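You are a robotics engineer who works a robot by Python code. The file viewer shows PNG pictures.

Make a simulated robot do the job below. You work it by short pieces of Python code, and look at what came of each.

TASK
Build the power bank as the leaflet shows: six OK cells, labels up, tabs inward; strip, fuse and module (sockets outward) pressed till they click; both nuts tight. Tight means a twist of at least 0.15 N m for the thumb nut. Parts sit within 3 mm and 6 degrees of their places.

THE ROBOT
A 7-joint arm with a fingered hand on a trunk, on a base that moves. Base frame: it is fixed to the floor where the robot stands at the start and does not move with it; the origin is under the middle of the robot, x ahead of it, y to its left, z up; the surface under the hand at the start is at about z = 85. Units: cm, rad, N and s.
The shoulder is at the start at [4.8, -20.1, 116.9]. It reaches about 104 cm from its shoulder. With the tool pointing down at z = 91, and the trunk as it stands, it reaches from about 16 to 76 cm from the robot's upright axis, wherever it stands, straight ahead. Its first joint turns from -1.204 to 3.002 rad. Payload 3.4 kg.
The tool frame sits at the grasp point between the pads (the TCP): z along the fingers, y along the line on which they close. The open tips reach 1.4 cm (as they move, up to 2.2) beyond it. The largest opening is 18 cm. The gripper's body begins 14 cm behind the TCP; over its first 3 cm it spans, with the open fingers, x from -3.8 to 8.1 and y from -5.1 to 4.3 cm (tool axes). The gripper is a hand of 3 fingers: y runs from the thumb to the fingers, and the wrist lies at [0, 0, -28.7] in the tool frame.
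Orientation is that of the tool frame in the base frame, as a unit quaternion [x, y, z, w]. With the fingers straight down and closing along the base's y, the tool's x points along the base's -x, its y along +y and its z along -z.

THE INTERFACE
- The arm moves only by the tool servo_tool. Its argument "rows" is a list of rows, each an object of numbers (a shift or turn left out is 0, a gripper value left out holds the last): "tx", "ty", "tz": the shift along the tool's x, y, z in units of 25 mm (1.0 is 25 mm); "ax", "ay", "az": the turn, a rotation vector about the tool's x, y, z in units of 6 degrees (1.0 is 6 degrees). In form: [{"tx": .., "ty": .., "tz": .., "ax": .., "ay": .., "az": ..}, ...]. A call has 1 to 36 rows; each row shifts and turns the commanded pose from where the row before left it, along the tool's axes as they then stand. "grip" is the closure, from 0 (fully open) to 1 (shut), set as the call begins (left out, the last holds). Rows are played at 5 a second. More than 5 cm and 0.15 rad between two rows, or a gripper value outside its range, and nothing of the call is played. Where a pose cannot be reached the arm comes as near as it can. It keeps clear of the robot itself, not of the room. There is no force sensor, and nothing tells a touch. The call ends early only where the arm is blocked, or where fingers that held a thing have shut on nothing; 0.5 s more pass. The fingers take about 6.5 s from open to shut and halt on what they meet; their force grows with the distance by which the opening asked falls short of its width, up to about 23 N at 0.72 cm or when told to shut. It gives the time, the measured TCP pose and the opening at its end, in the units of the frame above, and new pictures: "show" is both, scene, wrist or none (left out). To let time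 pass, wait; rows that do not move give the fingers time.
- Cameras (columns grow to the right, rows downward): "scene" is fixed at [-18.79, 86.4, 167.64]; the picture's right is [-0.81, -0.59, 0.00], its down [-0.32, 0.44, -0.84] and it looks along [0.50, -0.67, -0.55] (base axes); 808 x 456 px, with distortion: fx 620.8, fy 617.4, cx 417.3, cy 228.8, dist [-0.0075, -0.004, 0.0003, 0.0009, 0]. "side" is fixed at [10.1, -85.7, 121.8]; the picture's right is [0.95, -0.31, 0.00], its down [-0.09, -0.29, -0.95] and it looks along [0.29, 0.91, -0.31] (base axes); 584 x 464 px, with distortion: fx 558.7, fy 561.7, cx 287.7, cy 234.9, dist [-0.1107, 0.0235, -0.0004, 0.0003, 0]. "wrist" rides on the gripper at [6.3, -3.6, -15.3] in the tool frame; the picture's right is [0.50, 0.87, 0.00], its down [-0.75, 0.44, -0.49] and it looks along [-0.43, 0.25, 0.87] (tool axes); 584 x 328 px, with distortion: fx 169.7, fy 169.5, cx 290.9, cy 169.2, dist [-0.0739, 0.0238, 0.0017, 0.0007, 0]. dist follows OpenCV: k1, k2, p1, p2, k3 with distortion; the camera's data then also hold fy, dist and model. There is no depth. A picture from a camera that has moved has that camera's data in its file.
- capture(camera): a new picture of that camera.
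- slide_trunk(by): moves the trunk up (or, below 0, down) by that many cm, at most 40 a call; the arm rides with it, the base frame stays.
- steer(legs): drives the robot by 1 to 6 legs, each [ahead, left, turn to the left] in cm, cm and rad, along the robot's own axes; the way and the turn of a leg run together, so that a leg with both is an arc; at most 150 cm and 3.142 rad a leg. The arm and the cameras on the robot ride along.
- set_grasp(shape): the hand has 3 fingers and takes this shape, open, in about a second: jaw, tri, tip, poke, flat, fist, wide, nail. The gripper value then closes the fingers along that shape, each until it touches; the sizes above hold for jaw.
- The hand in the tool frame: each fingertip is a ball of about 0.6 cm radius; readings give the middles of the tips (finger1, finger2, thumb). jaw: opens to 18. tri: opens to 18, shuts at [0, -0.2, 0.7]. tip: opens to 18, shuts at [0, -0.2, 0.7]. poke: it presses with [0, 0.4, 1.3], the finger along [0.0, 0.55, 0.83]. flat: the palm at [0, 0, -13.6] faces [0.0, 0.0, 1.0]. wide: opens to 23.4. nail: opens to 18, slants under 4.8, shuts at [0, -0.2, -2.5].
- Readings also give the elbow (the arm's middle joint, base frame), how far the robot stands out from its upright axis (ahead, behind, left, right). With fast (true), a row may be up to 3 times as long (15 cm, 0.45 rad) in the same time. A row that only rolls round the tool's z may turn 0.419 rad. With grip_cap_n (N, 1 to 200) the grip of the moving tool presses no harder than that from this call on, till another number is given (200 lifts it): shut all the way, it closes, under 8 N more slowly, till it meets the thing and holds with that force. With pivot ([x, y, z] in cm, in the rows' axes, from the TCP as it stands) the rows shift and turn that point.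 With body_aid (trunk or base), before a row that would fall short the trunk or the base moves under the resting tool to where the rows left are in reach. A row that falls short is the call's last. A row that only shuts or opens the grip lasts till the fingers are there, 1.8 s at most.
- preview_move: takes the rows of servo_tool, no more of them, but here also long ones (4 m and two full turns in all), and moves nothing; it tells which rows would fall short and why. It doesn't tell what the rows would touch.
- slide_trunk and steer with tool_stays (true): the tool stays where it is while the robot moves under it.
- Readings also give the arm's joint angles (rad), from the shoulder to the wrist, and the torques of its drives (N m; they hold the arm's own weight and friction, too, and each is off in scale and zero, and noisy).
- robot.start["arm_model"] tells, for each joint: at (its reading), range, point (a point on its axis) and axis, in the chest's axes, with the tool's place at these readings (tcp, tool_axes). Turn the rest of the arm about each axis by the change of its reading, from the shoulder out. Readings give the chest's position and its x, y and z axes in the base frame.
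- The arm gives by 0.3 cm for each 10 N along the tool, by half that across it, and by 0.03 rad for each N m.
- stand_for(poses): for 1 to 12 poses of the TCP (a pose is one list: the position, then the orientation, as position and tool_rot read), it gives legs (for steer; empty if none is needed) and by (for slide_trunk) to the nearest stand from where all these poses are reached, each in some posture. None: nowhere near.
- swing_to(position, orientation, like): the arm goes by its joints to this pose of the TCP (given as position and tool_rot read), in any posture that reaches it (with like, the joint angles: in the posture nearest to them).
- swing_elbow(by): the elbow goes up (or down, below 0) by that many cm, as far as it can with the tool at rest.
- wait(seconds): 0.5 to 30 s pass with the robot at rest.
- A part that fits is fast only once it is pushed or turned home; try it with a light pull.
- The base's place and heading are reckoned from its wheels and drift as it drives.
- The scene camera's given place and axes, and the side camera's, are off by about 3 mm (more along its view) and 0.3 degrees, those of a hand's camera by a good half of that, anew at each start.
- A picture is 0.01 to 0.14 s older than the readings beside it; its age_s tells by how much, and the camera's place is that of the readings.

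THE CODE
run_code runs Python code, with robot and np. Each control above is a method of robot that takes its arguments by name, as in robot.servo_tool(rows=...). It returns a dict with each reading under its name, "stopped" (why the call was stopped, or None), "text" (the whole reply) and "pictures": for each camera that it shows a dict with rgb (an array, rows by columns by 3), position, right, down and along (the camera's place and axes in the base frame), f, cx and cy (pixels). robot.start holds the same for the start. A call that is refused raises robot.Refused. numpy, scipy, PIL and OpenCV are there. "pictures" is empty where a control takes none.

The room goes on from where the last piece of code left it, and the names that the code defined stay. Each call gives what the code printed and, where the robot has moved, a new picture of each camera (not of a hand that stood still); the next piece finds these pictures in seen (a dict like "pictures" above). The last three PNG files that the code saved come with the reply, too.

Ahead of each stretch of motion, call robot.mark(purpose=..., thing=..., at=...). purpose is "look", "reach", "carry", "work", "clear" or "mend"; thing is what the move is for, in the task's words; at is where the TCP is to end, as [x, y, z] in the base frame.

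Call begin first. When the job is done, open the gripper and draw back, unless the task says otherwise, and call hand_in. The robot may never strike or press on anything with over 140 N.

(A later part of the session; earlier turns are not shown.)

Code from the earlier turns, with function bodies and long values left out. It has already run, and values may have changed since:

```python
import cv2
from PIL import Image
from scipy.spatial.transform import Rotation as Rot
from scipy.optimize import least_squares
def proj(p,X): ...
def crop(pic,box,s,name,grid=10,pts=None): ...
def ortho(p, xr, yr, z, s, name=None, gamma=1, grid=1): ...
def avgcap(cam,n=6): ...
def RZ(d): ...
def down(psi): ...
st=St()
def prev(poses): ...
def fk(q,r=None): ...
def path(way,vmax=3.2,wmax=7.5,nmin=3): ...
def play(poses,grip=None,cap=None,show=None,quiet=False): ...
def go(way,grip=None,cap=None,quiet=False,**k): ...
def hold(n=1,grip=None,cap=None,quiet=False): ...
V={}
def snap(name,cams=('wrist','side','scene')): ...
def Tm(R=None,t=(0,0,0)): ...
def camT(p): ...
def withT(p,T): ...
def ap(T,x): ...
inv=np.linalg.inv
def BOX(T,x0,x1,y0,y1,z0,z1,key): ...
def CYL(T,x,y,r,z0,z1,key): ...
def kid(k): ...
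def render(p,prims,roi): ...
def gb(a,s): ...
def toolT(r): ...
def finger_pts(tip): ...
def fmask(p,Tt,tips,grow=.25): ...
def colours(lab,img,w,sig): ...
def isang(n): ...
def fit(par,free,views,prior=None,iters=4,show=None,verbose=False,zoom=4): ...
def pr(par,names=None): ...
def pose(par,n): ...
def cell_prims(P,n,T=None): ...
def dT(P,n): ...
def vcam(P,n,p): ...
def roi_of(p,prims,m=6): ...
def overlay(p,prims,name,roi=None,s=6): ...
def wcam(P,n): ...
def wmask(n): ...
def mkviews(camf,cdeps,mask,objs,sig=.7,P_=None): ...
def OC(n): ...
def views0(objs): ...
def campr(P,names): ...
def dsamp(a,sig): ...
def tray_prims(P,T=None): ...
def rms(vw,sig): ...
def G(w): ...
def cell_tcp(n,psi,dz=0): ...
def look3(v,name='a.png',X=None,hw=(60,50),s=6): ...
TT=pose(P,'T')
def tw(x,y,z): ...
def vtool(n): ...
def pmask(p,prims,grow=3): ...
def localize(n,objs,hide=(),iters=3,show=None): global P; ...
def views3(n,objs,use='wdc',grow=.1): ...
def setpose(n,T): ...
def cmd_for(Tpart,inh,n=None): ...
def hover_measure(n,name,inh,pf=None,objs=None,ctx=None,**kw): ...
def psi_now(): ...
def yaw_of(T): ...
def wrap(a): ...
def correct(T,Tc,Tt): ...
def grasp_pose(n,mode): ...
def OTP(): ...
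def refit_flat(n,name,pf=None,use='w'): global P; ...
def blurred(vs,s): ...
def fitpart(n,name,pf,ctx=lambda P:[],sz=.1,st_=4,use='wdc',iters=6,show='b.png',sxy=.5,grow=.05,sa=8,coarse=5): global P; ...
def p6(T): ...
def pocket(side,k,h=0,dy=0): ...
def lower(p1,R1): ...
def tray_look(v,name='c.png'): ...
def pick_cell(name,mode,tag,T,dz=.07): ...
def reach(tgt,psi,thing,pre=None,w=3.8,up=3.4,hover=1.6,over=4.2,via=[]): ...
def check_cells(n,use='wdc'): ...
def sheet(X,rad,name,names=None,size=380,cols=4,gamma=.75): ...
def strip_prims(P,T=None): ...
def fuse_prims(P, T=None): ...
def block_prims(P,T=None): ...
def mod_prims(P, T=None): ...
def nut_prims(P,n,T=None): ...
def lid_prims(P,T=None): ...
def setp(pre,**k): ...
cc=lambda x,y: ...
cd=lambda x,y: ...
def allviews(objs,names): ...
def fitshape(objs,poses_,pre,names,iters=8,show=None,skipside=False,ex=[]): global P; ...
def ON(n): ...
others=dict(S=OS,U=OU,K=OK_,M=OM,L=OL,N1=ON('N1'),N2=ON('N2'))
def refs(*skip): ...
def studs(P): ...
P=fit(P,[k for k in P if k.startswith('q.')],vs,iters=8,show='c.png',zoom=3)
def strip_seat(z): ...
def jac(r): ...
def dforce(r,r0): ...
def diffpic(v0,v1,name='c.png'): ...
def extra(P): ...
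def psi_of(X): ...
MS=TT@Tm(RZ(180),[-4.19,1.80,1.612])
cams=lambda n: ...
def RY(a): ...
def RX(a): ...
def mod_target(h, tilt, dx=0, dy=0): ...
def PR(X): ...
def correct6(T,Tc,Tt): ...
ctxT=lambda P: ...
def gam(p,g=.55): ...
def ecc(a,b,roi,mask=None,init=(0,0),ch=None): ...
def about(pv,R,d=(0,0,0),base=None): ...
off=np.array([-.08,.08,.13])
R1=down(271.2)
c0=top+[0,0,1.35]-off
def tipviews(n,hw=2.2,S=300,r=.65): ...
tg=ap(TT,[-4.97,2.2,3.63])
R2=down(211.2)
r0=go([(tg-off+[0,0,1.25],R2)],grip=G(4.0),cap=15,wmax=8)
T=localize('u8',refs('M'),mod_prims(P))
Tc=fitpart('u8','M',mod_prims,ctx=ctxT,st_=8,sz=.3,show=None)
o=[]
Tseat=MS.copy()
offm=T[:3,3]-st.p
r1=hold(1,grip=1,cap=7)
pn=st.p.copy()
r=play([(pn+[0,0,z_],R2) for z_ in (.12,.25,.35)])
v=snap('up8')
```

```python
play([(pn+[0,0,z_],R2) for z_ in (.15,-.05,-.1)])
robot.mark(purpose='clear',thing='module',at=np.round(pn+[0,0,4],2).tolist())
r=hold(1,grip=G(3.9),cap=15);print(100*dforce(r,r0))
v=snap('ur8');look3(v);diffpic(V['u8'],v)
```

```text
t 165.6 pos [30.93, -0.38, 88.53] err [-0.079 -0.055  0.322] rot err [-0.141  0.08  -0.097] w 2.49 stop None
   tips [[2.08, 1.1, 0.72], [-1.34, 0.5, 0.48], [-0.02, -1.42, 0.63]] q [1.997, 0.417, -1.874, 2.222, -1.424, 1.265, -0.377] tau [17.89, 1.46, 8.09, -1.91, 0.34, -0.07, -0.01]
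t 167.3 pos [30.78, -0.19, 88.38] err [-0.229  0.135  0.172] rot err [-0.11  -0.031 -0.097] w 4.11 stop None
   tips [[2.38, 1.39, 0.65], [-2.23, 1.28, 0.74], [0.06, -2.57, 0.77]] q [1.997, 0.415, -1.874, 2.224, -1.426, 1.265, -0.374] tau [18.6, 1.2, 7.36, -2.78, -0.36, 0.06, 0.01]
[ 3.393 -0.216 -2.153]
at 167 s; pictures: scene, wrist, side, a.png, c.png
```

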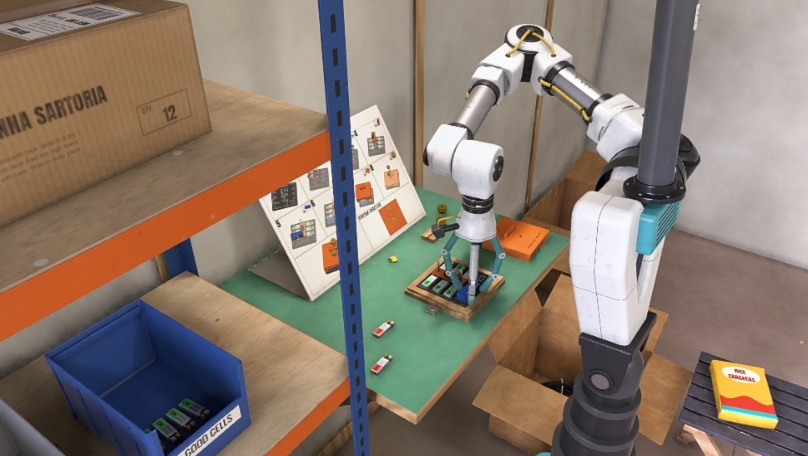

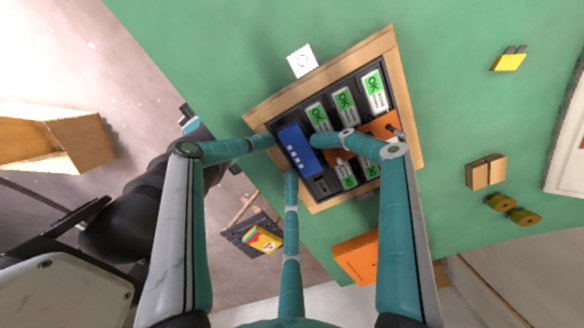

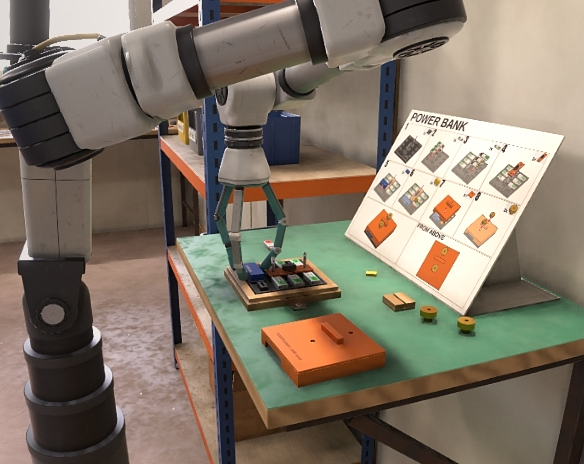

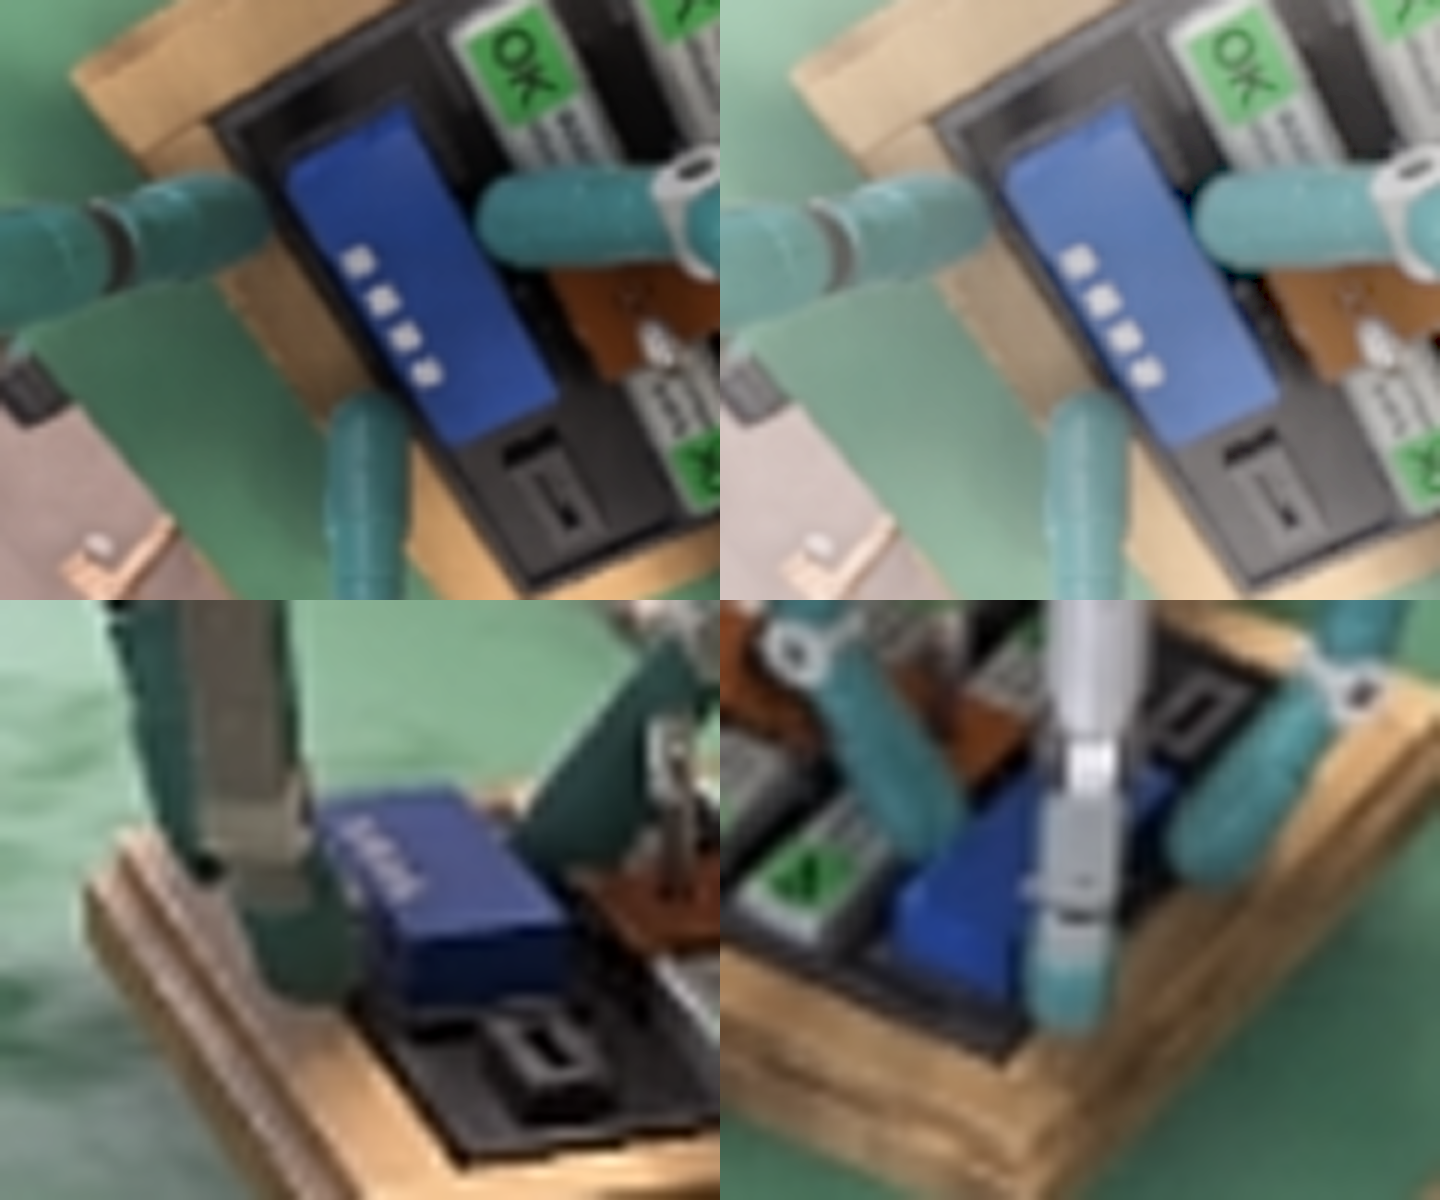

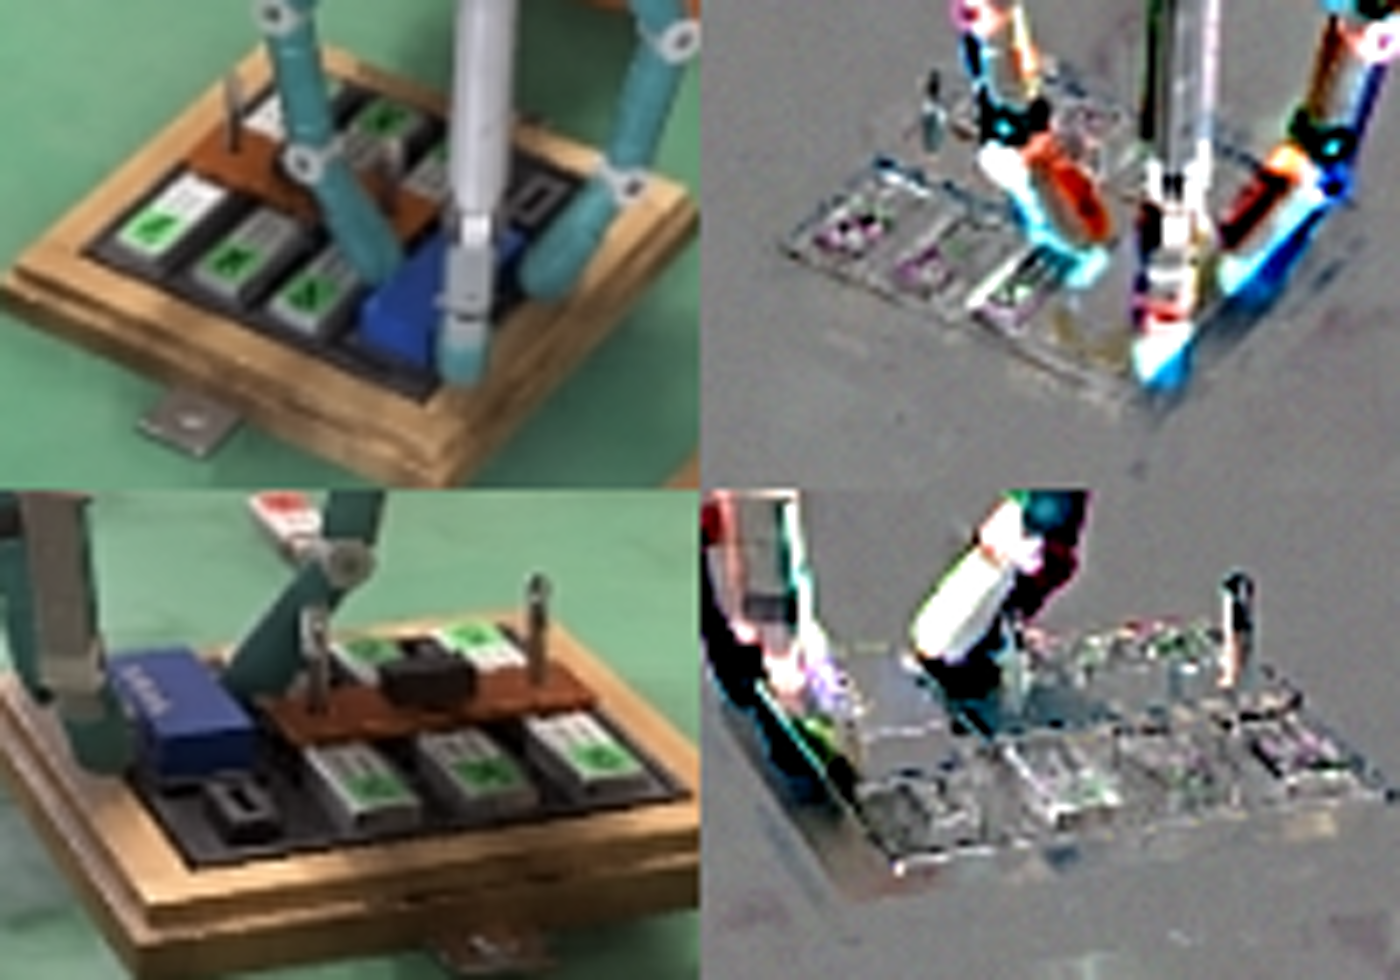

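```python
others.pop('M',None);setpose('M',TT@Tm(RZ(180),[-4.2,1.83,1.63]))
def extra(P): return strip_prims(P)+mod_prims(P)
from scipy.ndimage import map_coordinates
AZ=np.radians([30,150,270])
def tip_pts(sh,na=32):
    S_=[-1.4,-.8,-.25,.15,.42,sh[18]];t=np.linspace(0,2*np.pi,na,endpoint=False);o=[]
    for i,s in enumerate(S_):
        D,Pd,W=sh[i],sh[6+i],sh[12+i];c=-D+sh[19]*(D+Pd);cs,sn=np.cos(t),np.sin(t);e=np.where(sn>0,2/sh[20],2/sh[21])
        l=W*np.sign(cs)*np.abs(cs)**e;p=c+np.where(sn>0,Pd-c,-(c+D))*np.abs(sn)**e
        o.append(np.c_[np.full(na,s),p,l])
    return np.vstack(o)
def link_R(i,sl):
    u=np.array([np.cos(AZ[i]),np.sin(AZ[i]),0]);Z=np.array([0,0,1.]);s_,c_=np.sin(np.radians(sl)),np.cos(np.radians(sl))
    S_=Z*c_-u*s_;Pd=-u*c_-Z*s_;return np.c_[S_,Pd,np.cross(S_,Pd)]
def slant0(i,rr): return (50 if i<2 else 36)-3.8*rr
sh0=np.array([.65,.7,.68,.6,.53,.45, .65,.65,.65,.58,.42,.2, .7,.72,.66,.56,.46,.35, .62,.35,2.,3.5])
names=[n for n in ['a2','a3','a4','a5','a6','a7','a8','r8b','u8','r7','r3','r2b','v1','v2'] if n+'.x' in P]
obs=[]
for n in names:
    T_=vtool(n);tips=V[n]['r']['fingertips']
    for i in range(3):
        vs=[]
        for p_ in cams(n)[:2]:
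            m=fmask(p_,T_,[t for j,t in enumerate(tips) if j!=i],.05);vs.append((p_,gb(p_['rgb'].astype(np.float32),.4),m))
        obs.append(dict(n=n,i=i,T=T_,c=np.array(tips[i],float),sl=slant0(i,np.hypot(*tips[i][:2])),x=np.zeros(6),vs=vs))
NA=np.linspace(0,2*np.pi,60,endpoint=False);NV=np.c_[np.cos(NA),np.sin(NA)]
def tuv(o,x,pts,k): return proj(o['vs'][k][0],ap(o['T'],o['c']+x[:3]+pts@link_R(o['i'],o['sl']+x[3]).T))+(x[4:6] if k else 0)
def edges(o,sh,rng):
    pts=tip_pts(sh);E=[]
    for k,(p_,im,m) in enumerate(o['vs']):
        uv=tuv(o,o['x'],pts,k);hi=cv2.convexHull(uv.astype(np.float32),returnPoints=False)[:,0];H=uv[hi];Hs=pts[hi,0];H=np.vstack([H,H[:1]]);Hs=np.r_[Hs,Hs[0]]
        L=np.r_[0,np.cumsum(np.linalg.norm(np.diff(H,axis=0),axis=1))];q=np.arange(0,L[-1],.8);f=lambda q:np.c_[np.interp(q%L[-1],L,H[:,0]),np.interp(q%L[-1],L,H[:,1])]
        Q=f(q);Tn=f(q+.7)-f(q-.7);N=np.c_[Tn[:,1],-Tn[:,0]];N/=np.linalg.norm(N,axis=1)[:,None];N*=np.sign(((Q-uv.mean(0))*N).sum(1))[:,None];ss=np.interp(q,L,Hs)
        bk=cv2.convexHull(tuv(o,o['x'],np.vstack([pts[:32]*[1,.9,.9],pts[:32]*[3.2,1,1]]),k).astype(np.float32));e=[]
        for q_,n_,s_ in zip(Q,N,ss):
            if s_<-1.25 or cv2.pointPolygonTest(bk,(float(q_[0]),float(q_[1])),True)>-.3 or not(3<q_[0]<im.shape[1]-4 and 3<q_[1]<im.shape[0]-4) or m[int(q_[1]),int(q_[0])]<.5: continue
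            t=np.arange(-rng-.5,rng+.51,.1);xy=q_+t[:,None]*n_;pr_=np.stack([map_coordinates(im[int(q_[1])-0-8 if 0 else 0:,:,c],xy.T[::-1],order=1) for c in range(3)],1)
            g=np.linalg.norm(pr_[10:]-pr_[:-10],axis=1);j=g.argmax()
            if 0<j<len(g)-1 and g[j]>14:
                w=np.maximum(g-.7*g[j],0)*(abs(np.arange(len(g))-j)<9);e.append(np.r_[q_+n_*(w@t[5:-5])/w.sum(),n_,min(1,g[j]/40)])
        E.append(np.array(e).reshape(-1,5))
    return E
def res1(o,x,pts):
    r_=[]
    for k,e in enumerate(o['E']):
        if len(e): r_.append(((tuv(o,x,pts,k)@e[:,2:4].T).max(0)-(e[:,:2]*e[:,2:4]).sum(1))*e[:,4]/.3)
    r_=np.concatenate(r_) if r_ else np.zeros(0)
    return np.r_[np.sign(r_)*np.sqrt(2*np.log1p(r_**2/2)),x/[.03,.03,.03,4,.3,.3]]
sh=sh0.copy()
for it in range(5):
    pts=tip_pts(sh)
    for o in obs:
        o['E']=edges(o,sh,2.2 if it<2 else 1.5);o['x']=least_squares(lambda x:res1(o,x,pts),o['x'],max_nfev=6,x_scale=[.05,.05,.05,3,.3,.3]).x
    sg=np.r_[np.full(19,.05),.05,.3,.6]
    sh=least_squares(lambda s:np.r_[np.concatenate([res1(o,o['x'],p) for p in [tip_pts(s)] for o in obs]),(s-sh0)/sg],sh,max_nfev=4,x_scale=sg).x
print(sh[:18].reshape(3,6),sh[18:])
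for o in obs: print(o['n'],o['i'],round(np.hypot(*o['c'][:2]),2),'slant',round(o['sl']+o['x'][3],1),np.round(o['x'],2),[len(e) for e in o['E']])
ims=[]
for o in obs[15:27]:
    col=[]
    for k in (0,1):
        uv=tuv(o,o['x'],tip_pts(sh),k);u=uv.mean(0);kk=9 if k==0 else 13;M=np.array([[kk,0,150-kk*u[0]],[0,kk,150-kk*u[1]]]);im=cv2.warpAffine(gam(o['vs'][k][0],.7)['rgb'],M,(300,300),flags=cv2.INTER_CUBIC)
        cv2.polylines(im,[cv2.convexHull(((uv-u)*kk+150).astype(np.int32))],True,(255,0,0),1)
        for e in o['E'][k]: cv2.circle(im,tuple(((e[:2]-u)*kk+150).astype(int).tolist()),1,(255,255,0),-1)
        col.append(im)
    ims.append(np.vstack(col))
Image.fromarray(np.vstack([np.hstack(ims[:6]),np.hstack(ims[6:])])).save('a.png')
```

```text
[[0.738 0.868 0.817 0.741 0.666 0.574]
 [0.634 0.692 0.666 0.595 0.444 0.15 ]
 [0.743 0.755 0.743 0.685 0.479 0.352]] [0.556 0.511 1.875 2.706]
a2 0 2.24 slant 42.9 [-0.11  0.02 -0.02  1.41 -0.71  0.49] [32, 29]
a2 1 2.21 slant 40.7 [ 0.01  0.01  0.   -0.86 -0.28  0.01] [2, 29]
a2 2 2.15 slant 26.0 [-0.    0.01  0.02 -1.83  0.44  0.34] [30, 25]
a3 0 2.54 slant 42.7 [-0.03 -0.02  0.01  2.32  0.32  0.4 ] [3, 22]
a3 1 2.55 slant 36.5 [ 0.05 -0.05  0.03 -3.8  -0.26  0.16] [50, 11]
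a3 2 2.5 slant 23.9 [-0.    0.01  0.02 -2.55  0.05  0.55] [31, 14]
a4 0 2.55 slant 40.1 [-0.03 -0.03 -0.   -0.16 -0.09 -0.13] [30, 20]
a4 1 2.6 slant 37.1 [ 0.01 -0.02  0.01 -3.06  0.2  -0.09] [24, 15]
a4 2 2.53 slant 27.1 [-0.    0.04 -0.02  0.72  0.9  -0.05] [32, 30]
a5 0 2.17 slant 42.3 [-0.08  0.01 -0.01  0.56 -0.15  0.52] [29, 20]
a5 1 2.17 slant 43.0 [ 0.01 -0.    0.04  1.29  0.37  0.9 ] [31, 24]
a5 2 2.25 slant 26.4 [ 0.03  0.06  0.01 -1.06  0.19  0.24] [37, 15]
a6 0 2.54 slant 40.7 [ 0.01 -0.01  0.02  0.36 -0.08  0.41] [7, 27]
a6 1 2.57 slant 40.3 [0.06 0.03 0.02 0.01 0.74 0.04] [49, 7]
a6 2 2.52 slant 26.6 [0.03 0.04 0.02 0.21 0.3  0.17] [46, 18]
a7 0 2.12 slant 37.9 [-0.05 -0.01  0.04 -4.03  0.26  0.64] [49, 35]
a7 1 2.03 slant 43.1 [-0.02  0.03  0.01  0.83  0.15  0.42] [29, 36]
a7 2 2.07 slant 36.0 [-0.01 -0.    0.07  7.83  0.12  1.15] [32, 35]
a8 0 2.83 slant 35.3 [-0.   -0.   -0.04 -3.92  0.55 -0.26] [22, 29]
a8 1 2.83 slant 38.4 [ 0.02 -0.04  0.01 -0.81  0.47  0.27] [38, 35]
a8 2 2.89 slant 24.6 [ 0.07  0.03  0.   -0.43  1.39  0.42] [36, 38]
r8b 0 2.6 slant 36.2 [-0.04 -0.06  0.04 -3.88  0.37  0.36] [40, 32]
r8b 1 2.31 slant 45.4 [-0.01 -0.14  0.07  4.19  0.33  0.49] [51, 32]
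r8b 2 2.49 slant 29.3 [ 0.    0.01 -0.01  2.76 -0.24  0.15] [39, 34]
u8 0 2.63 slant 39.3 [-0.06 -0.03  0.03 -0.7   0.65  0.54] [47, 34]
u8 1 2.64 slant 36.8 [ 0.01 -0.01  0.03 -3.13  0.09  0.41] [46, 23]
u8 2 2.72 slant 25.2 [-0.02  0.05 -0.   -0.49 -0.01  0.15] [28, 15]
r3 0 1.59 slant 45.2 [ 0.11  0.02  0.05  1.27 -0.25  0.33] [41, 21]
r3 1 1.9 slant 47.7 [-0.12  0.08 -0.06  4.93 -0.48  0.12] [40, 16]
r3 2 1.79 slant 27.2 [-0.02 -0.04  0.   -1.98  0.73  0.46] [41, 23]
r2b 0 2.13 slant 42.4 [0.01 0.04 0.02 0.52 0.26 0.76] [49, 23]
r2b 1 2.15 slant 40.6 [-0.01 -0.08  0.04 -1.27 -0.57  0.34] [46, 19]
r2b 2 2.17 slant 27.0 [ 0.03  0.11  0.   -0.77 -0.41 -0.04] [35, 16]
v1 0 3.12 slant 36.4 [-0.06  0.07 -0.   -1.77 -0.03  0.42] [49, 33]
v1 1 3.02 slant 35.1 [-0.1  -0.   -0.04 -3.45 -0.13  0.11] [49, 13]
v1 2 3.09 slant 24.4 [-0.01  0.02  0.02  0.12  0.41  0.37] [27, 29]
v2 0 3.05 slant 37.6 [-0.08  0.04 -0.02 -0.81 -0.06  0.26] [23, 28]
v2 1 2.96 slant 38.2 [-0.04 -0.01 -0.   -0.5   0.35  0.12] [4, 19]
v2 2 2.94 slant 24.4 [-0.04 -0.04 -0.   -0.41  0.35  0.13] [40, 27]
at 167 s; pictures: a.png
```

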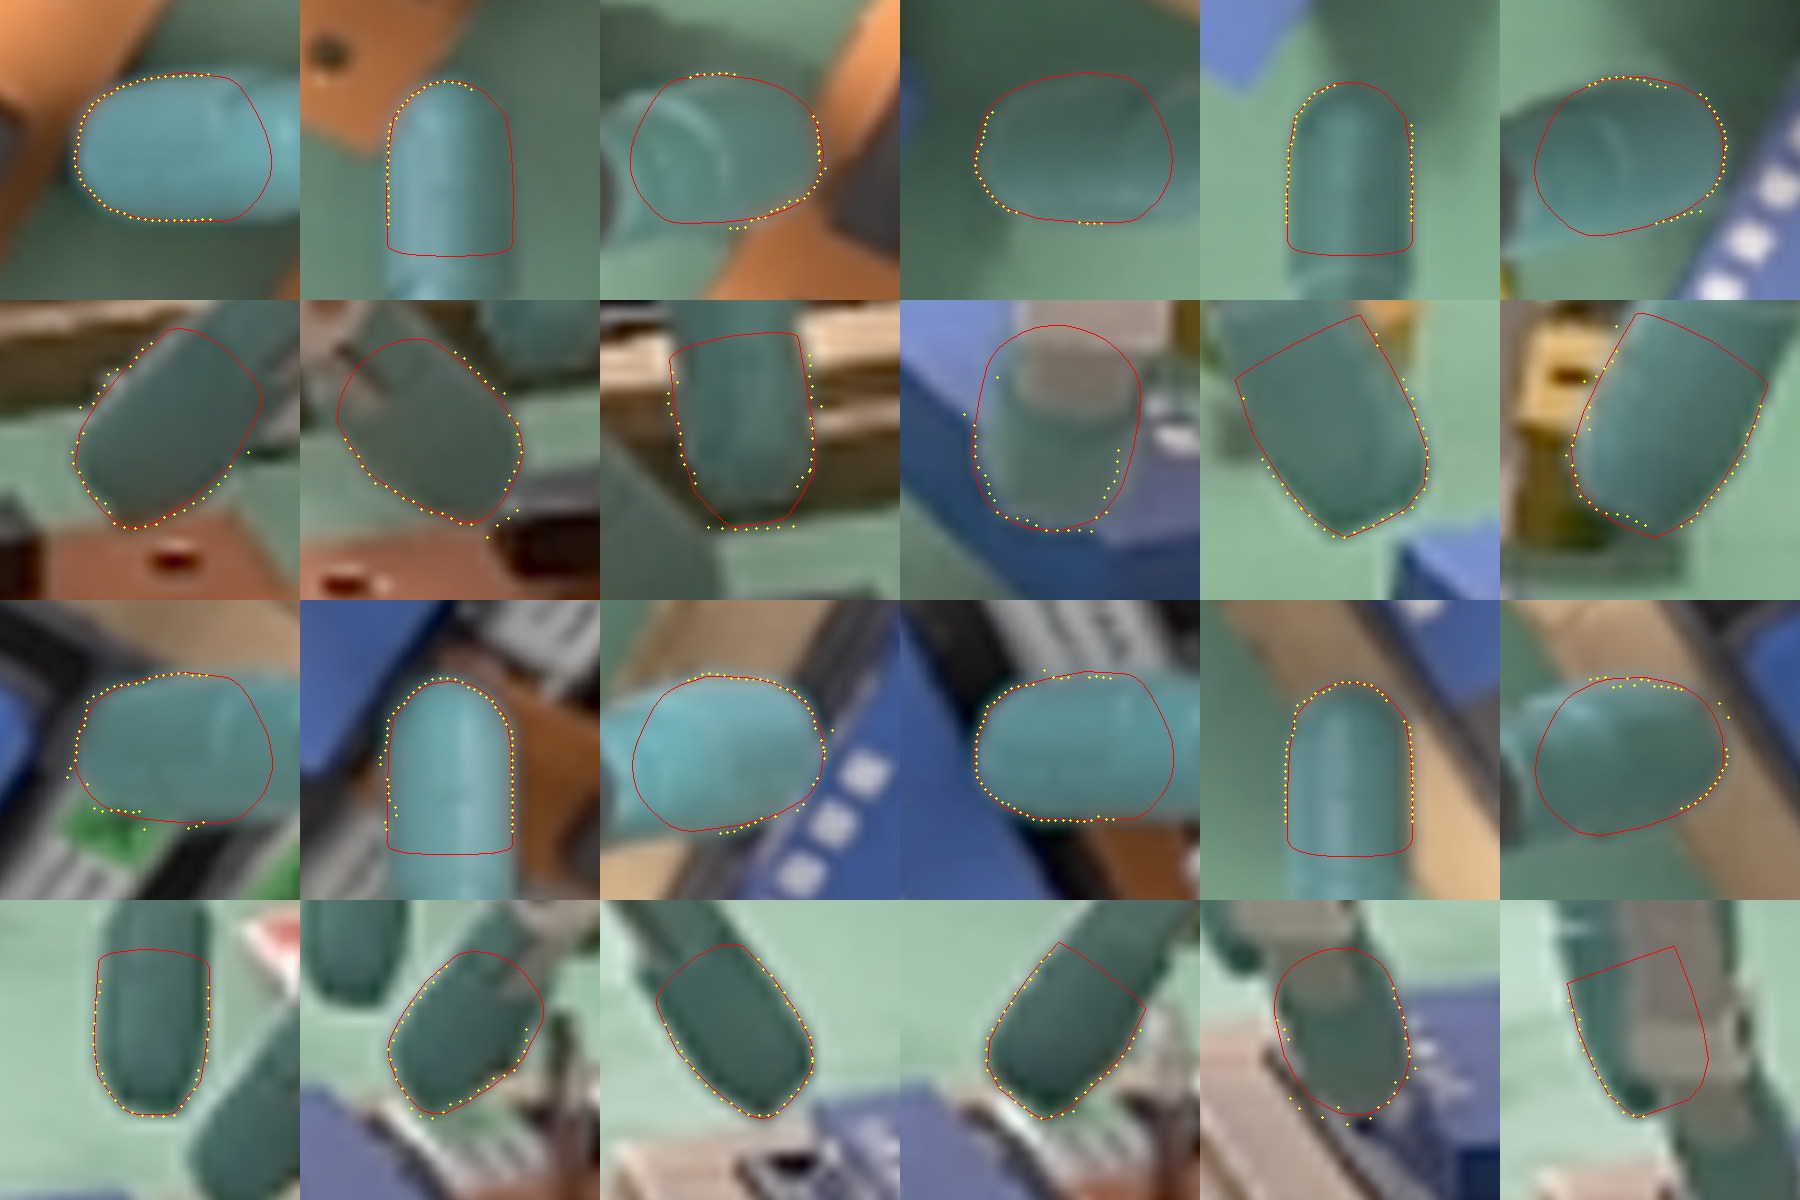

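```python
from scipy.spatial import ConvexHull
TIP=tip_pts(sh)
def prof(sl,th,h=.46):
    X=TIP@link_R(0,sl).T;t=np.radians(th)
    inw=-X[:,0];up=-(X[:,2]*np.cos(t)+X[:,1]*np.sin(t));fw=X[:,2]*np.sin(t)-X[:,1]*np.cos(t)
    z0=up.min();best=None
    for a in np.arange(-10,70,1.):   # normal a degrees below horizontal
        hs=(inw*np.cos(np.radians(a))-up*np.sin(np.radians(a)));x=(hs.max()+(z0+h)*np.sin(np.radians(a)))/np.cos(np.radians(a))
        if best is None or x<best[0]: best=(x,a,fw[hs.argmax()])
    k=-3.8*link_R(0,sl)[:,0];ku=-(k[2]*np.cos(t)+k[1]*np.sin(t))
    return 'slant %d lean %d: centre %.2f over table, equator %.2f, contact inward %.2f fwd %.2f normal %d; knuckle centre %.2f'%(sl,th,-z0,up[inw.argmax()]-z0,best[0],best[2],best[1],ku-z0)
for sl,ths in ((43,(0,20,35,45,55,60,64)),(55,(0,20,35,45,52)),(70,(0,15,25,35))):
    for th in ths: print(prof(sl,th))
```

```text
slant 43 lean 0: centre 0.80 over table, equator 0.73, contact inward 0.50 fwd -0.13 normal 23; knuckle centre 3.58
slant 43 lean 20: centre 0.79 over table, equator 0.74, contact inward 0.51 fwd -0.11 normal 26; knuckle centre 2.96
slant 43 lean 35: centre 0.78 over table, equator 0.75, contact inward 0.52 fwd -0.03 normal 28; knuckle centre 2.32
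slant 43 lean 45: centre 0.80 over table, equator 0.78, contact inward 0.52 fwd 0.03 normal 28; knuckle centre 1.85
slant 43 lean 55: centre 0.82 over table, equator 0.82, contact inward 0.51 fwd -0.26 normal 26; knuckle centre 1.35
slant 43 lean 60: centre 0.84 over table, equator 0.84, contact inward 0.51 fwd -0.22 normal 26; knuckle centre 1.11
slant 43 lean 64: centre 0.88 over table, equator 0.89, contact inward 0.50 fwd -0.20 normal 27; knuckle centre 0.93
slant 55 lean 0: centre 0.79 over table, equator 0.77, contact inward 0.53 fwd -0.03 normal 14; knuckle centre 2.97
slant 55 lean 20: centre 0.79 over table, equator 0.76, contact inward 0.53 fwd 0.06 normal 16; knuckle centre 2.30
slant 55 lean 35: centre 0.80 over table, equator 0.77, contact inward 0.53 fwd -0.05 normal 21; knuckle centre 1.69
slant 55 lean 45: centre 0.83 over table, equator 0.79, contact inward 0.52 fwd 0.04 normal 28; knuckle centre 1.27
slant 55 lean 52: centre 0.88 over table, equator 0.84, contact inward 0.49 fwd 0.09 normal 33; knuckle centre 0.99
slant 70 lean 0: centre 0.77 over table, equator 0.81, contact inward 0.59 fwd -0.03 normal 8; knuckle centre 2.07
slant 70 lean 15: centre 0.77 over table, equator 0.78, contact inward 0.59 fwd 0.02 normal 8; knuckle centre 1.57
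slant 70 lean 25: centre 0.82 over table, equator 0.81, contact inward 0.57 fwd 0.09 normal 14; knuckle centre 1.24
slant 70 lean 35: centre 0.90 over table, equator 0.87, contact inward 0.54 fwd 0.20 normal 21; knuckle centre 0.94
at 167 s; pictures: none, as the robot has not moved
```

```python
print(robot.start['arm_model']); print(st.last['text'])
def lean(psi,th): return down(psi)*RX(th)   # th>0: hand body leans to the two fingers' side
R=lean(150.4,60);print('body dir',R.apply([0,0,-1]),'y',R.apply([0,1,0]))
tg=np.array([52.6,-3.05,87.0])
print(prev([(st.p+[0,0,5],st.R),(tg+[0,0,5],R),(tg,R)])['text'])
R3=lean(271.2,-20);print(R3.apply([0,0,-1]))
print(prev([(st.p+[0,0,5],st.R),(tg+[0,0,5],R),(tg,R),(tg+[0,0,6],R),([42,-4,95],lean(210,20)),([30.5,-6,94],R3),([30.5,-6,89],R3)])['text'])
```

```text
{'at': [1.89106, 0.62064, -1.20323, 1.77954, -1.26484, 2.01027, 2.83215], 'range': [[-1.15192, 2.96706], [-0.40143, 2.56563], [-2.56563, 2.56563], [0.03491, 2.51327], [-2.86234, 2.86234], [-2.00713, 2.00713], [-3.00197, 3.00197]], 'point': [[1.58, -12.18, 0.08], [1.58, -19.67, 0.1], [10.48, -26.38, 3.11], [32.54, -39.58, 11.78], [37.86, -31.07, 18.0], [37.18, -8.17, 28.12], [37.73, -8.2, 22.64]], 'axis': [[-0.0004, -1.0, 0.0036], [0.3181, -0.0035, -0.9481], [0.771, -0.5809, 0.2608], [-0.4951, -0.2893, 0.8193], [0.232, 0.8647, 0.4455], [-0.9475, 0.3045, -0.0974], [0.1002, -0.0063, -0.9949]], 'slides': [False, False, False, False, False, False, False], 'tcp': [40.06, -8.35, -0.46], 'tool_axes': [[-0.995, 0.0, -0.1003], [0.0006, 1.0, -0.0063], [0.1002, -0.0063, -0.9949]]}
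time_s: 167.3
position: [30.78, -0.19, 88.38]
tool_rot: [0.963, 0.268, 0.0, 0.001]
grip_width: 4.11
shape: jaw
fingertips: [[2.38, 1.39, 0.65], [-2.23, 1.28, 0.74], [0.06, -2.57, 0.77]]
joint angles: [1.997, 0.415, -1.874, 2.224, -1.426, 1.265, -0.374]
joint torques: [18.6, 1.2, 7.36, -2.78, -0.36, 0.06, 0.01]
elbow: [39.58, -32.83, 127.92]
joints allow a turn about the tool's z of: [3.84, -2.618]
trunk travel left (down, up): [-27.6, 26.6]
robot x, y, heading: [0.1, -0.16, 0.003]
stands out: [47.0, 25.5, 23.7, 40.4]
chest position: [3.14, -0.31, 116.98]
chest axes: [[0.9953, 0.0003, -0.0972], [0.0, 1.0, 0.0028], [0.0972, -0.0027, 0.9953]]
body dir [-0.428 -0.753  0.5  ] y [-0.247 -0.435 -0.866]
every row is in reach
fingertips at the last pose, as now bent (base frame): [[54.5, -4.4, 85.7], [50.6, -2.0, 85.8], [53.5, -1.3, 89.1]]
[-0.342 -0.007  0.94 ]
would fall short: row 6, 7 (row 6: joint 4 at its end (1 is at the shoulder); short by 0.6 cm and 0.052 rad; the last pose is in reach with the trunk moved by 10.0 cm; with body_aid the robot looks for a place from which the rows are in reach)
fingertips at the last pose, as now bent (base frame): [[31.9, -3.5, 89.1], [31.9, -8.1, 89.0], [28.3, -6.0, 87.6]]
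at 167 s; pictures: scene, wrist, side
```

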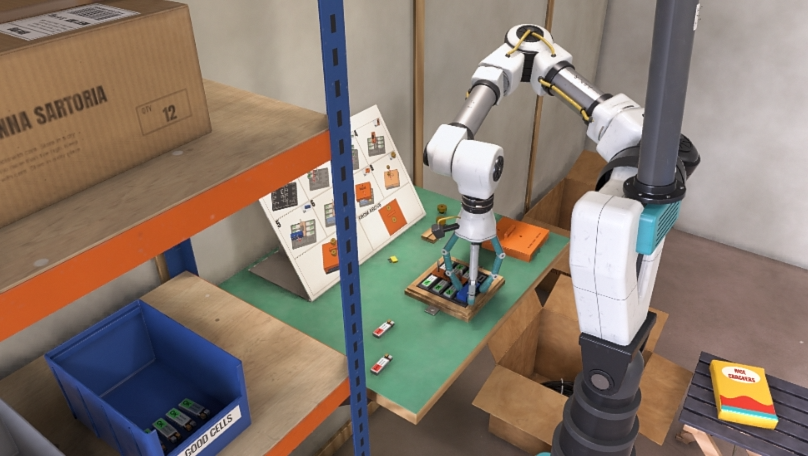

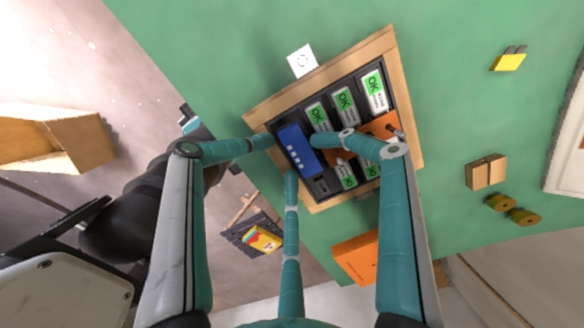

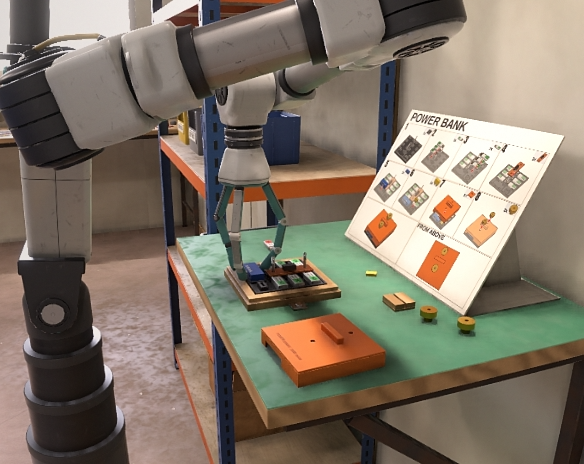

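```python
def iksim(poses,q=None,W=np.array([1,1,1,1,1,1,1.])):
    q=np.array(st.last['joint angles'] if q is None else q,float);out=[]
    for p,R in poses:
        for it in range(12):
            tcp,Rm,pts,axs=fk(q);J=np.vstack([np.cross(axs,tcp-pts).T/30,axs.T])*W;e=np.r_[(p-tcp)/30,(R*Rot.from_matrix(Rm).inv()).as_rotvec()]
            q+=W*(J.T@np.linalg.solve(J@J.T+1e-4*np.eye(6),e))*.6
        out.append((q.copy(),pts[3],pts[5]))
    return out
TH=60;Rf=lean(P['U.a']+90,TH)
def pinch_pose(U,th,back=.25,r=1.72,zc=.84):
    R=lean(yaw_of(U)+90,th);c=ap(U,[-back,0,0]);c[2]=P['W.z']+zc
    return c-R.apply([0,r/2,.68]),R
pf_,Rf=pinch_pose(pose(P,'U'),TH);print(pf_)
p0=st.p.copy();pre=[(p0+[-.12,.05,.12],st.R)];st.p=pre[0][0]
pp=path([(st.p+[0,0,4.2],st.R),([42,-1.5,94.5],lean(180,28)),(pf_+[-.5,0,6.2],lean(P['U.a']+90,56)),(pf_+[0,0,1.1]-off,Rf)],vmax=1.9,wmax=5);st.p=p0
pp=pre+pp;print(len(pp),prev(pp)['text'])
o=iksim(pp)
for q,e,w in o[::2]: print(q.round(2),e.round(0),w.round(0))
sv=(st.p,st.R);st.p,st.R=pf_,Rf
p2=path([(pf_+[0,0,3],Rf),([51.5,-9,92],lean(200,20)),([50,-15.6,90],lean(271.3,-22)),([50,-15.6,88],lean(271.3,-22))],vmax=1.9,wmax=6);st.p,st.R=sv
print(len(p2))
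for q,e,w in iksim(p2,o[-1][0])[::3]: print(q.round(2),e.round(0),w.round(0))
o=[ortho(wcam(P,n),(48.5,54),(-18.5,-12.5),P['W.z']+1.14,90,gamma=.7) for n in ('a8','g8','u8')]+[ortho(c,(48.5,54),(-18.5,-12.5),P['W.z']+1.14,90,gamma=.7) for c in cams('u8')[1:]]+[cv2.resize(crop(gam(cams('u8')[1],.7),(378,283,420,321),13,'b.png'),(540,495))]
Image.fromarray(np.vstack([np.hstack(o[:3]),np.hstack(o[3:])])).save('b.png')
```

```text
[52.603 -3.063 86.849]
25 every row is in reach
fingertips at the last pose, as now bent (base frame): [[54.6, -4.5, 86.6], [50.7, -2.1, 86.6], [53.6, -1.4, 89.9]]
[ 1.99  0.43 -1.88  2.22 -1.43  1.26 -0.4 ] [ 39. -33. 127.] [ 31.  -0. 117.]
[ 2.02  0.45 -1.85  2.22 -1.38  1.29 -0.41] [ 39. -34. 129.] [ 31.  -0. 119.]
[ 2.04  0.52 -1.82  2.2  -1.33  1.29 -0.44] [ 38. -36. 129.] [ 32.  -2. 121.]
[ 2.    0.65 -1.81  2.18 -1.32  1.23 -0.47] [ 36. -41. 127.] [ 36.  -5. 122.]
[ 1.96  0.76 -1.81  2.14 -1.3   1.16 -0.49] [ 34. -44. 125.] [ 38.  -9. 121.]
[ 1.92  0.85 -1.8   2.11 -1.28  1.09 -0.5 ] [ 32. -47. 123.] [ 41. -12. 121.]
[ 1.87  0.94 -1.79  2.08 -1.26  1.   -0.5 ] [ 30. -49. 121.] [ 42. -16. 119.]
[ 1.82  1.02 -1.79  2.09 -1.3   0.87 -0.47] [ 27. -51. 120.] [ 42. -19. 117.]
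[ 1.76  1.09 -1.79  2.1  -1.34  0.71 -0.43] [ 25. -53. 118.] [ 41. -21. 115.]
[ 1.7   1.14 -1.8   2.1  -1.39  0.55 -0.37] [ 24. -54. 117.] [ 41. -23. 112.]
[ 1.64  1.16 -1.82  2.1  -1.49  0.37 -0.27] [ 23. -54. 116.] [ 40. -24. 109.]
[ 1.52  1.16 -1.83  2.06 -1.42  0.25 -0.44] [ 23. -54. 114.] [ 40. -24. 104.]
[ 1.44  1.16 -1.81  2.04 -1.35  0.2  -0.56] [ 22. -54. 112.] [ 40. -25. 102.]
30
[ 1.44  1.15 -1.81  2.03 -1.36  0.2  -0.56] [ 22. -54. 112.] [ 40. -25. 102.]
[ 1.51  1.16 -1.75  2.01 -1.24  0.42 -0.7 ] [ 23. -54. 113.] [ 43. -25. 107.]
[ 1.6   1.09 -1.72  1.9  -1.16  0.76 -0.88] [ 25. -53. 115.] [ 47. -25. 111.]
[ 1.7   0.98 -1.73  1.78 -1.14  1.05 -1.01] [ 29. -50. 117.] [ 51. -23. 116.]
[ 1.79  0.85 -1.75  1.68 -1.16  1.29 -1.14] [ 32. -47. 120.] [ 55. -19. 119.]
[ 1.83  0.82 -1.76  1.72 -1.27  1.35 -1.3 ] [ 33. -46. 121.] [ 53. -17. 120.]
[ 1.87  0.83 -1.78  1.81 -1.4   1.37 -1.46] [ 33. -46. 122.] [ 50. -15. 120.]
[ 1.9   0.85 -1.79  1.92 -1.53  1.36 -1.61] [ 32. -47. 123.] [ 47. -15. 119.]
[ 1.93  0.89 -1.82  2.05 -1.68  1.34 -1.76] [ 31. -48. 123.] [ 43. -15. 118.]
[ 1.94  0.95 -1.85  2.16 -1.83  1.3  -1.9 ] [ 29. -49. 123.] [ 39. -16. 116.]
at 167 s; pictures: scene, wrist, side, b.png
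```

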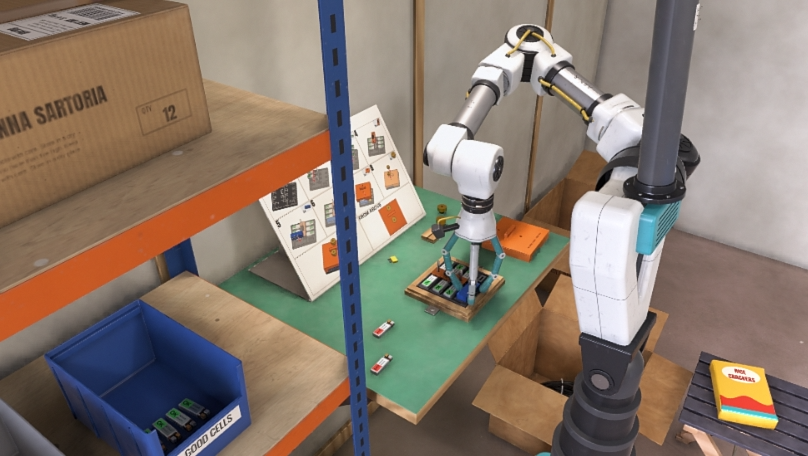

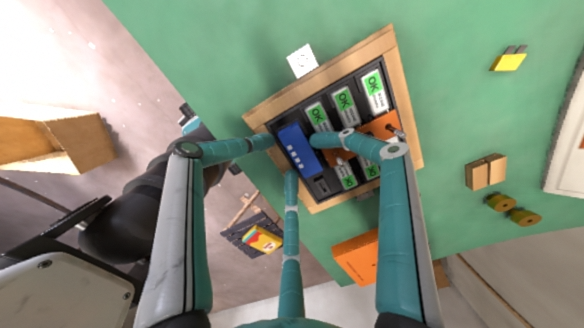

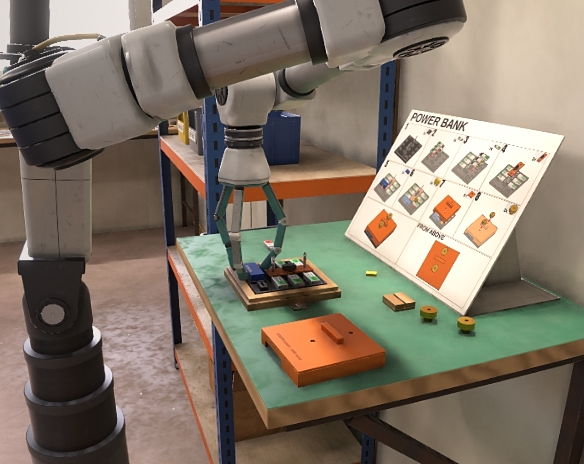

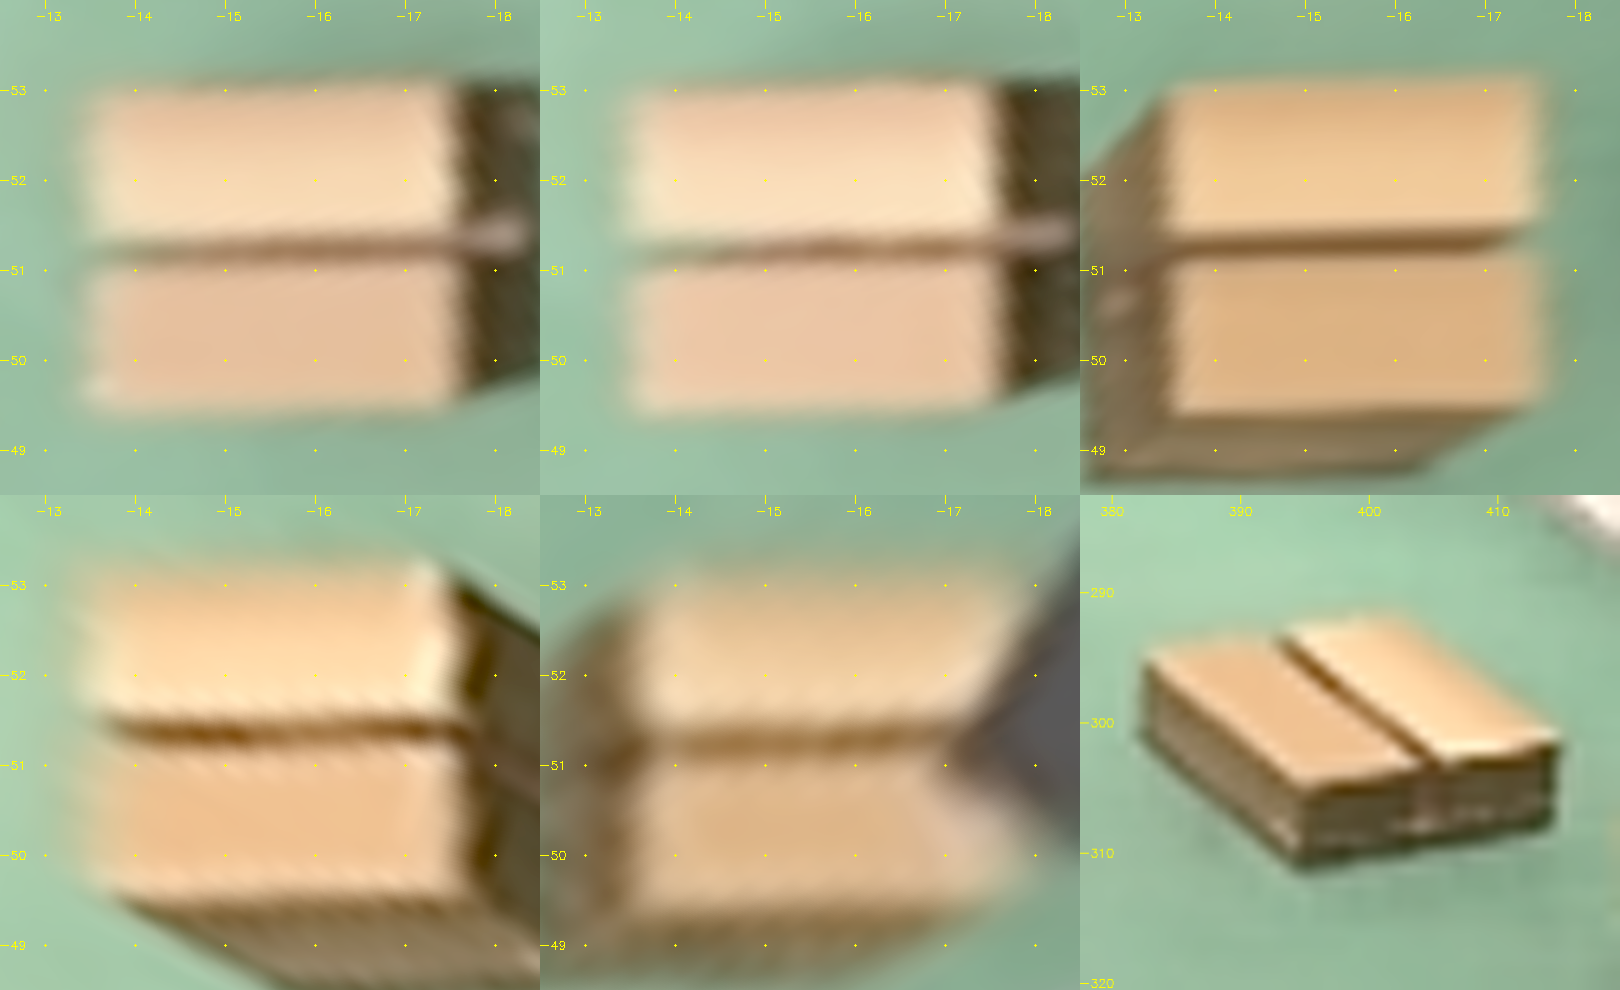

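```python
robot.mark(purpose='reach',thing='fuse',at=np.round(pf_,2).tolist())
play(pp[:4],quiet=True);r0=play(pp[4:],grip=G(2.7))
v=snap('a9');look3(v,X=pose(P,'U')[:3,3],hw=(40,32),s=9)
T=localize('a9',refs('U'),fuse_prims(P))
U=pose(P,'U')
for t in r0['fingertips']: print(ap(inv(U)@T,t))
```

```text
t 174.3 pos [52.53, -3.16, 87.94] err [-0.153 -0.017  0.121] rot err [-0.336  0.047  0.006] w 2.72 stop None
   tips [[1.69, 0.96, 0.7], [-1.83, 0.97, 0.68], [0.02, -2.01, 0.7]] q [1.487, 1.148, -1.829, 2.053, -1.454, 0.213, -0.435] tau [15.14, 2.65, 8.71, 1.88, 0.79, -0.79, -0.03]
a9.x=-0.000(0.006)  a9.y=-0.122(0.005)  a9.z=-0.062(0.016)  a9.rx=-0.293(0.063)  a9.ry=0.035(0.074)  a9.rz=0.230(0.028)
tool [52.632 -3.203 88.032] minus cmd [-0.051 -0.06   0.212]
[-0.386 -1.79   1.689]
[-0.429  1.729  1.669]
[ 1.103 -0.096  4.243]
at 174 s; pictures: scene, wrist, side, a.png
```

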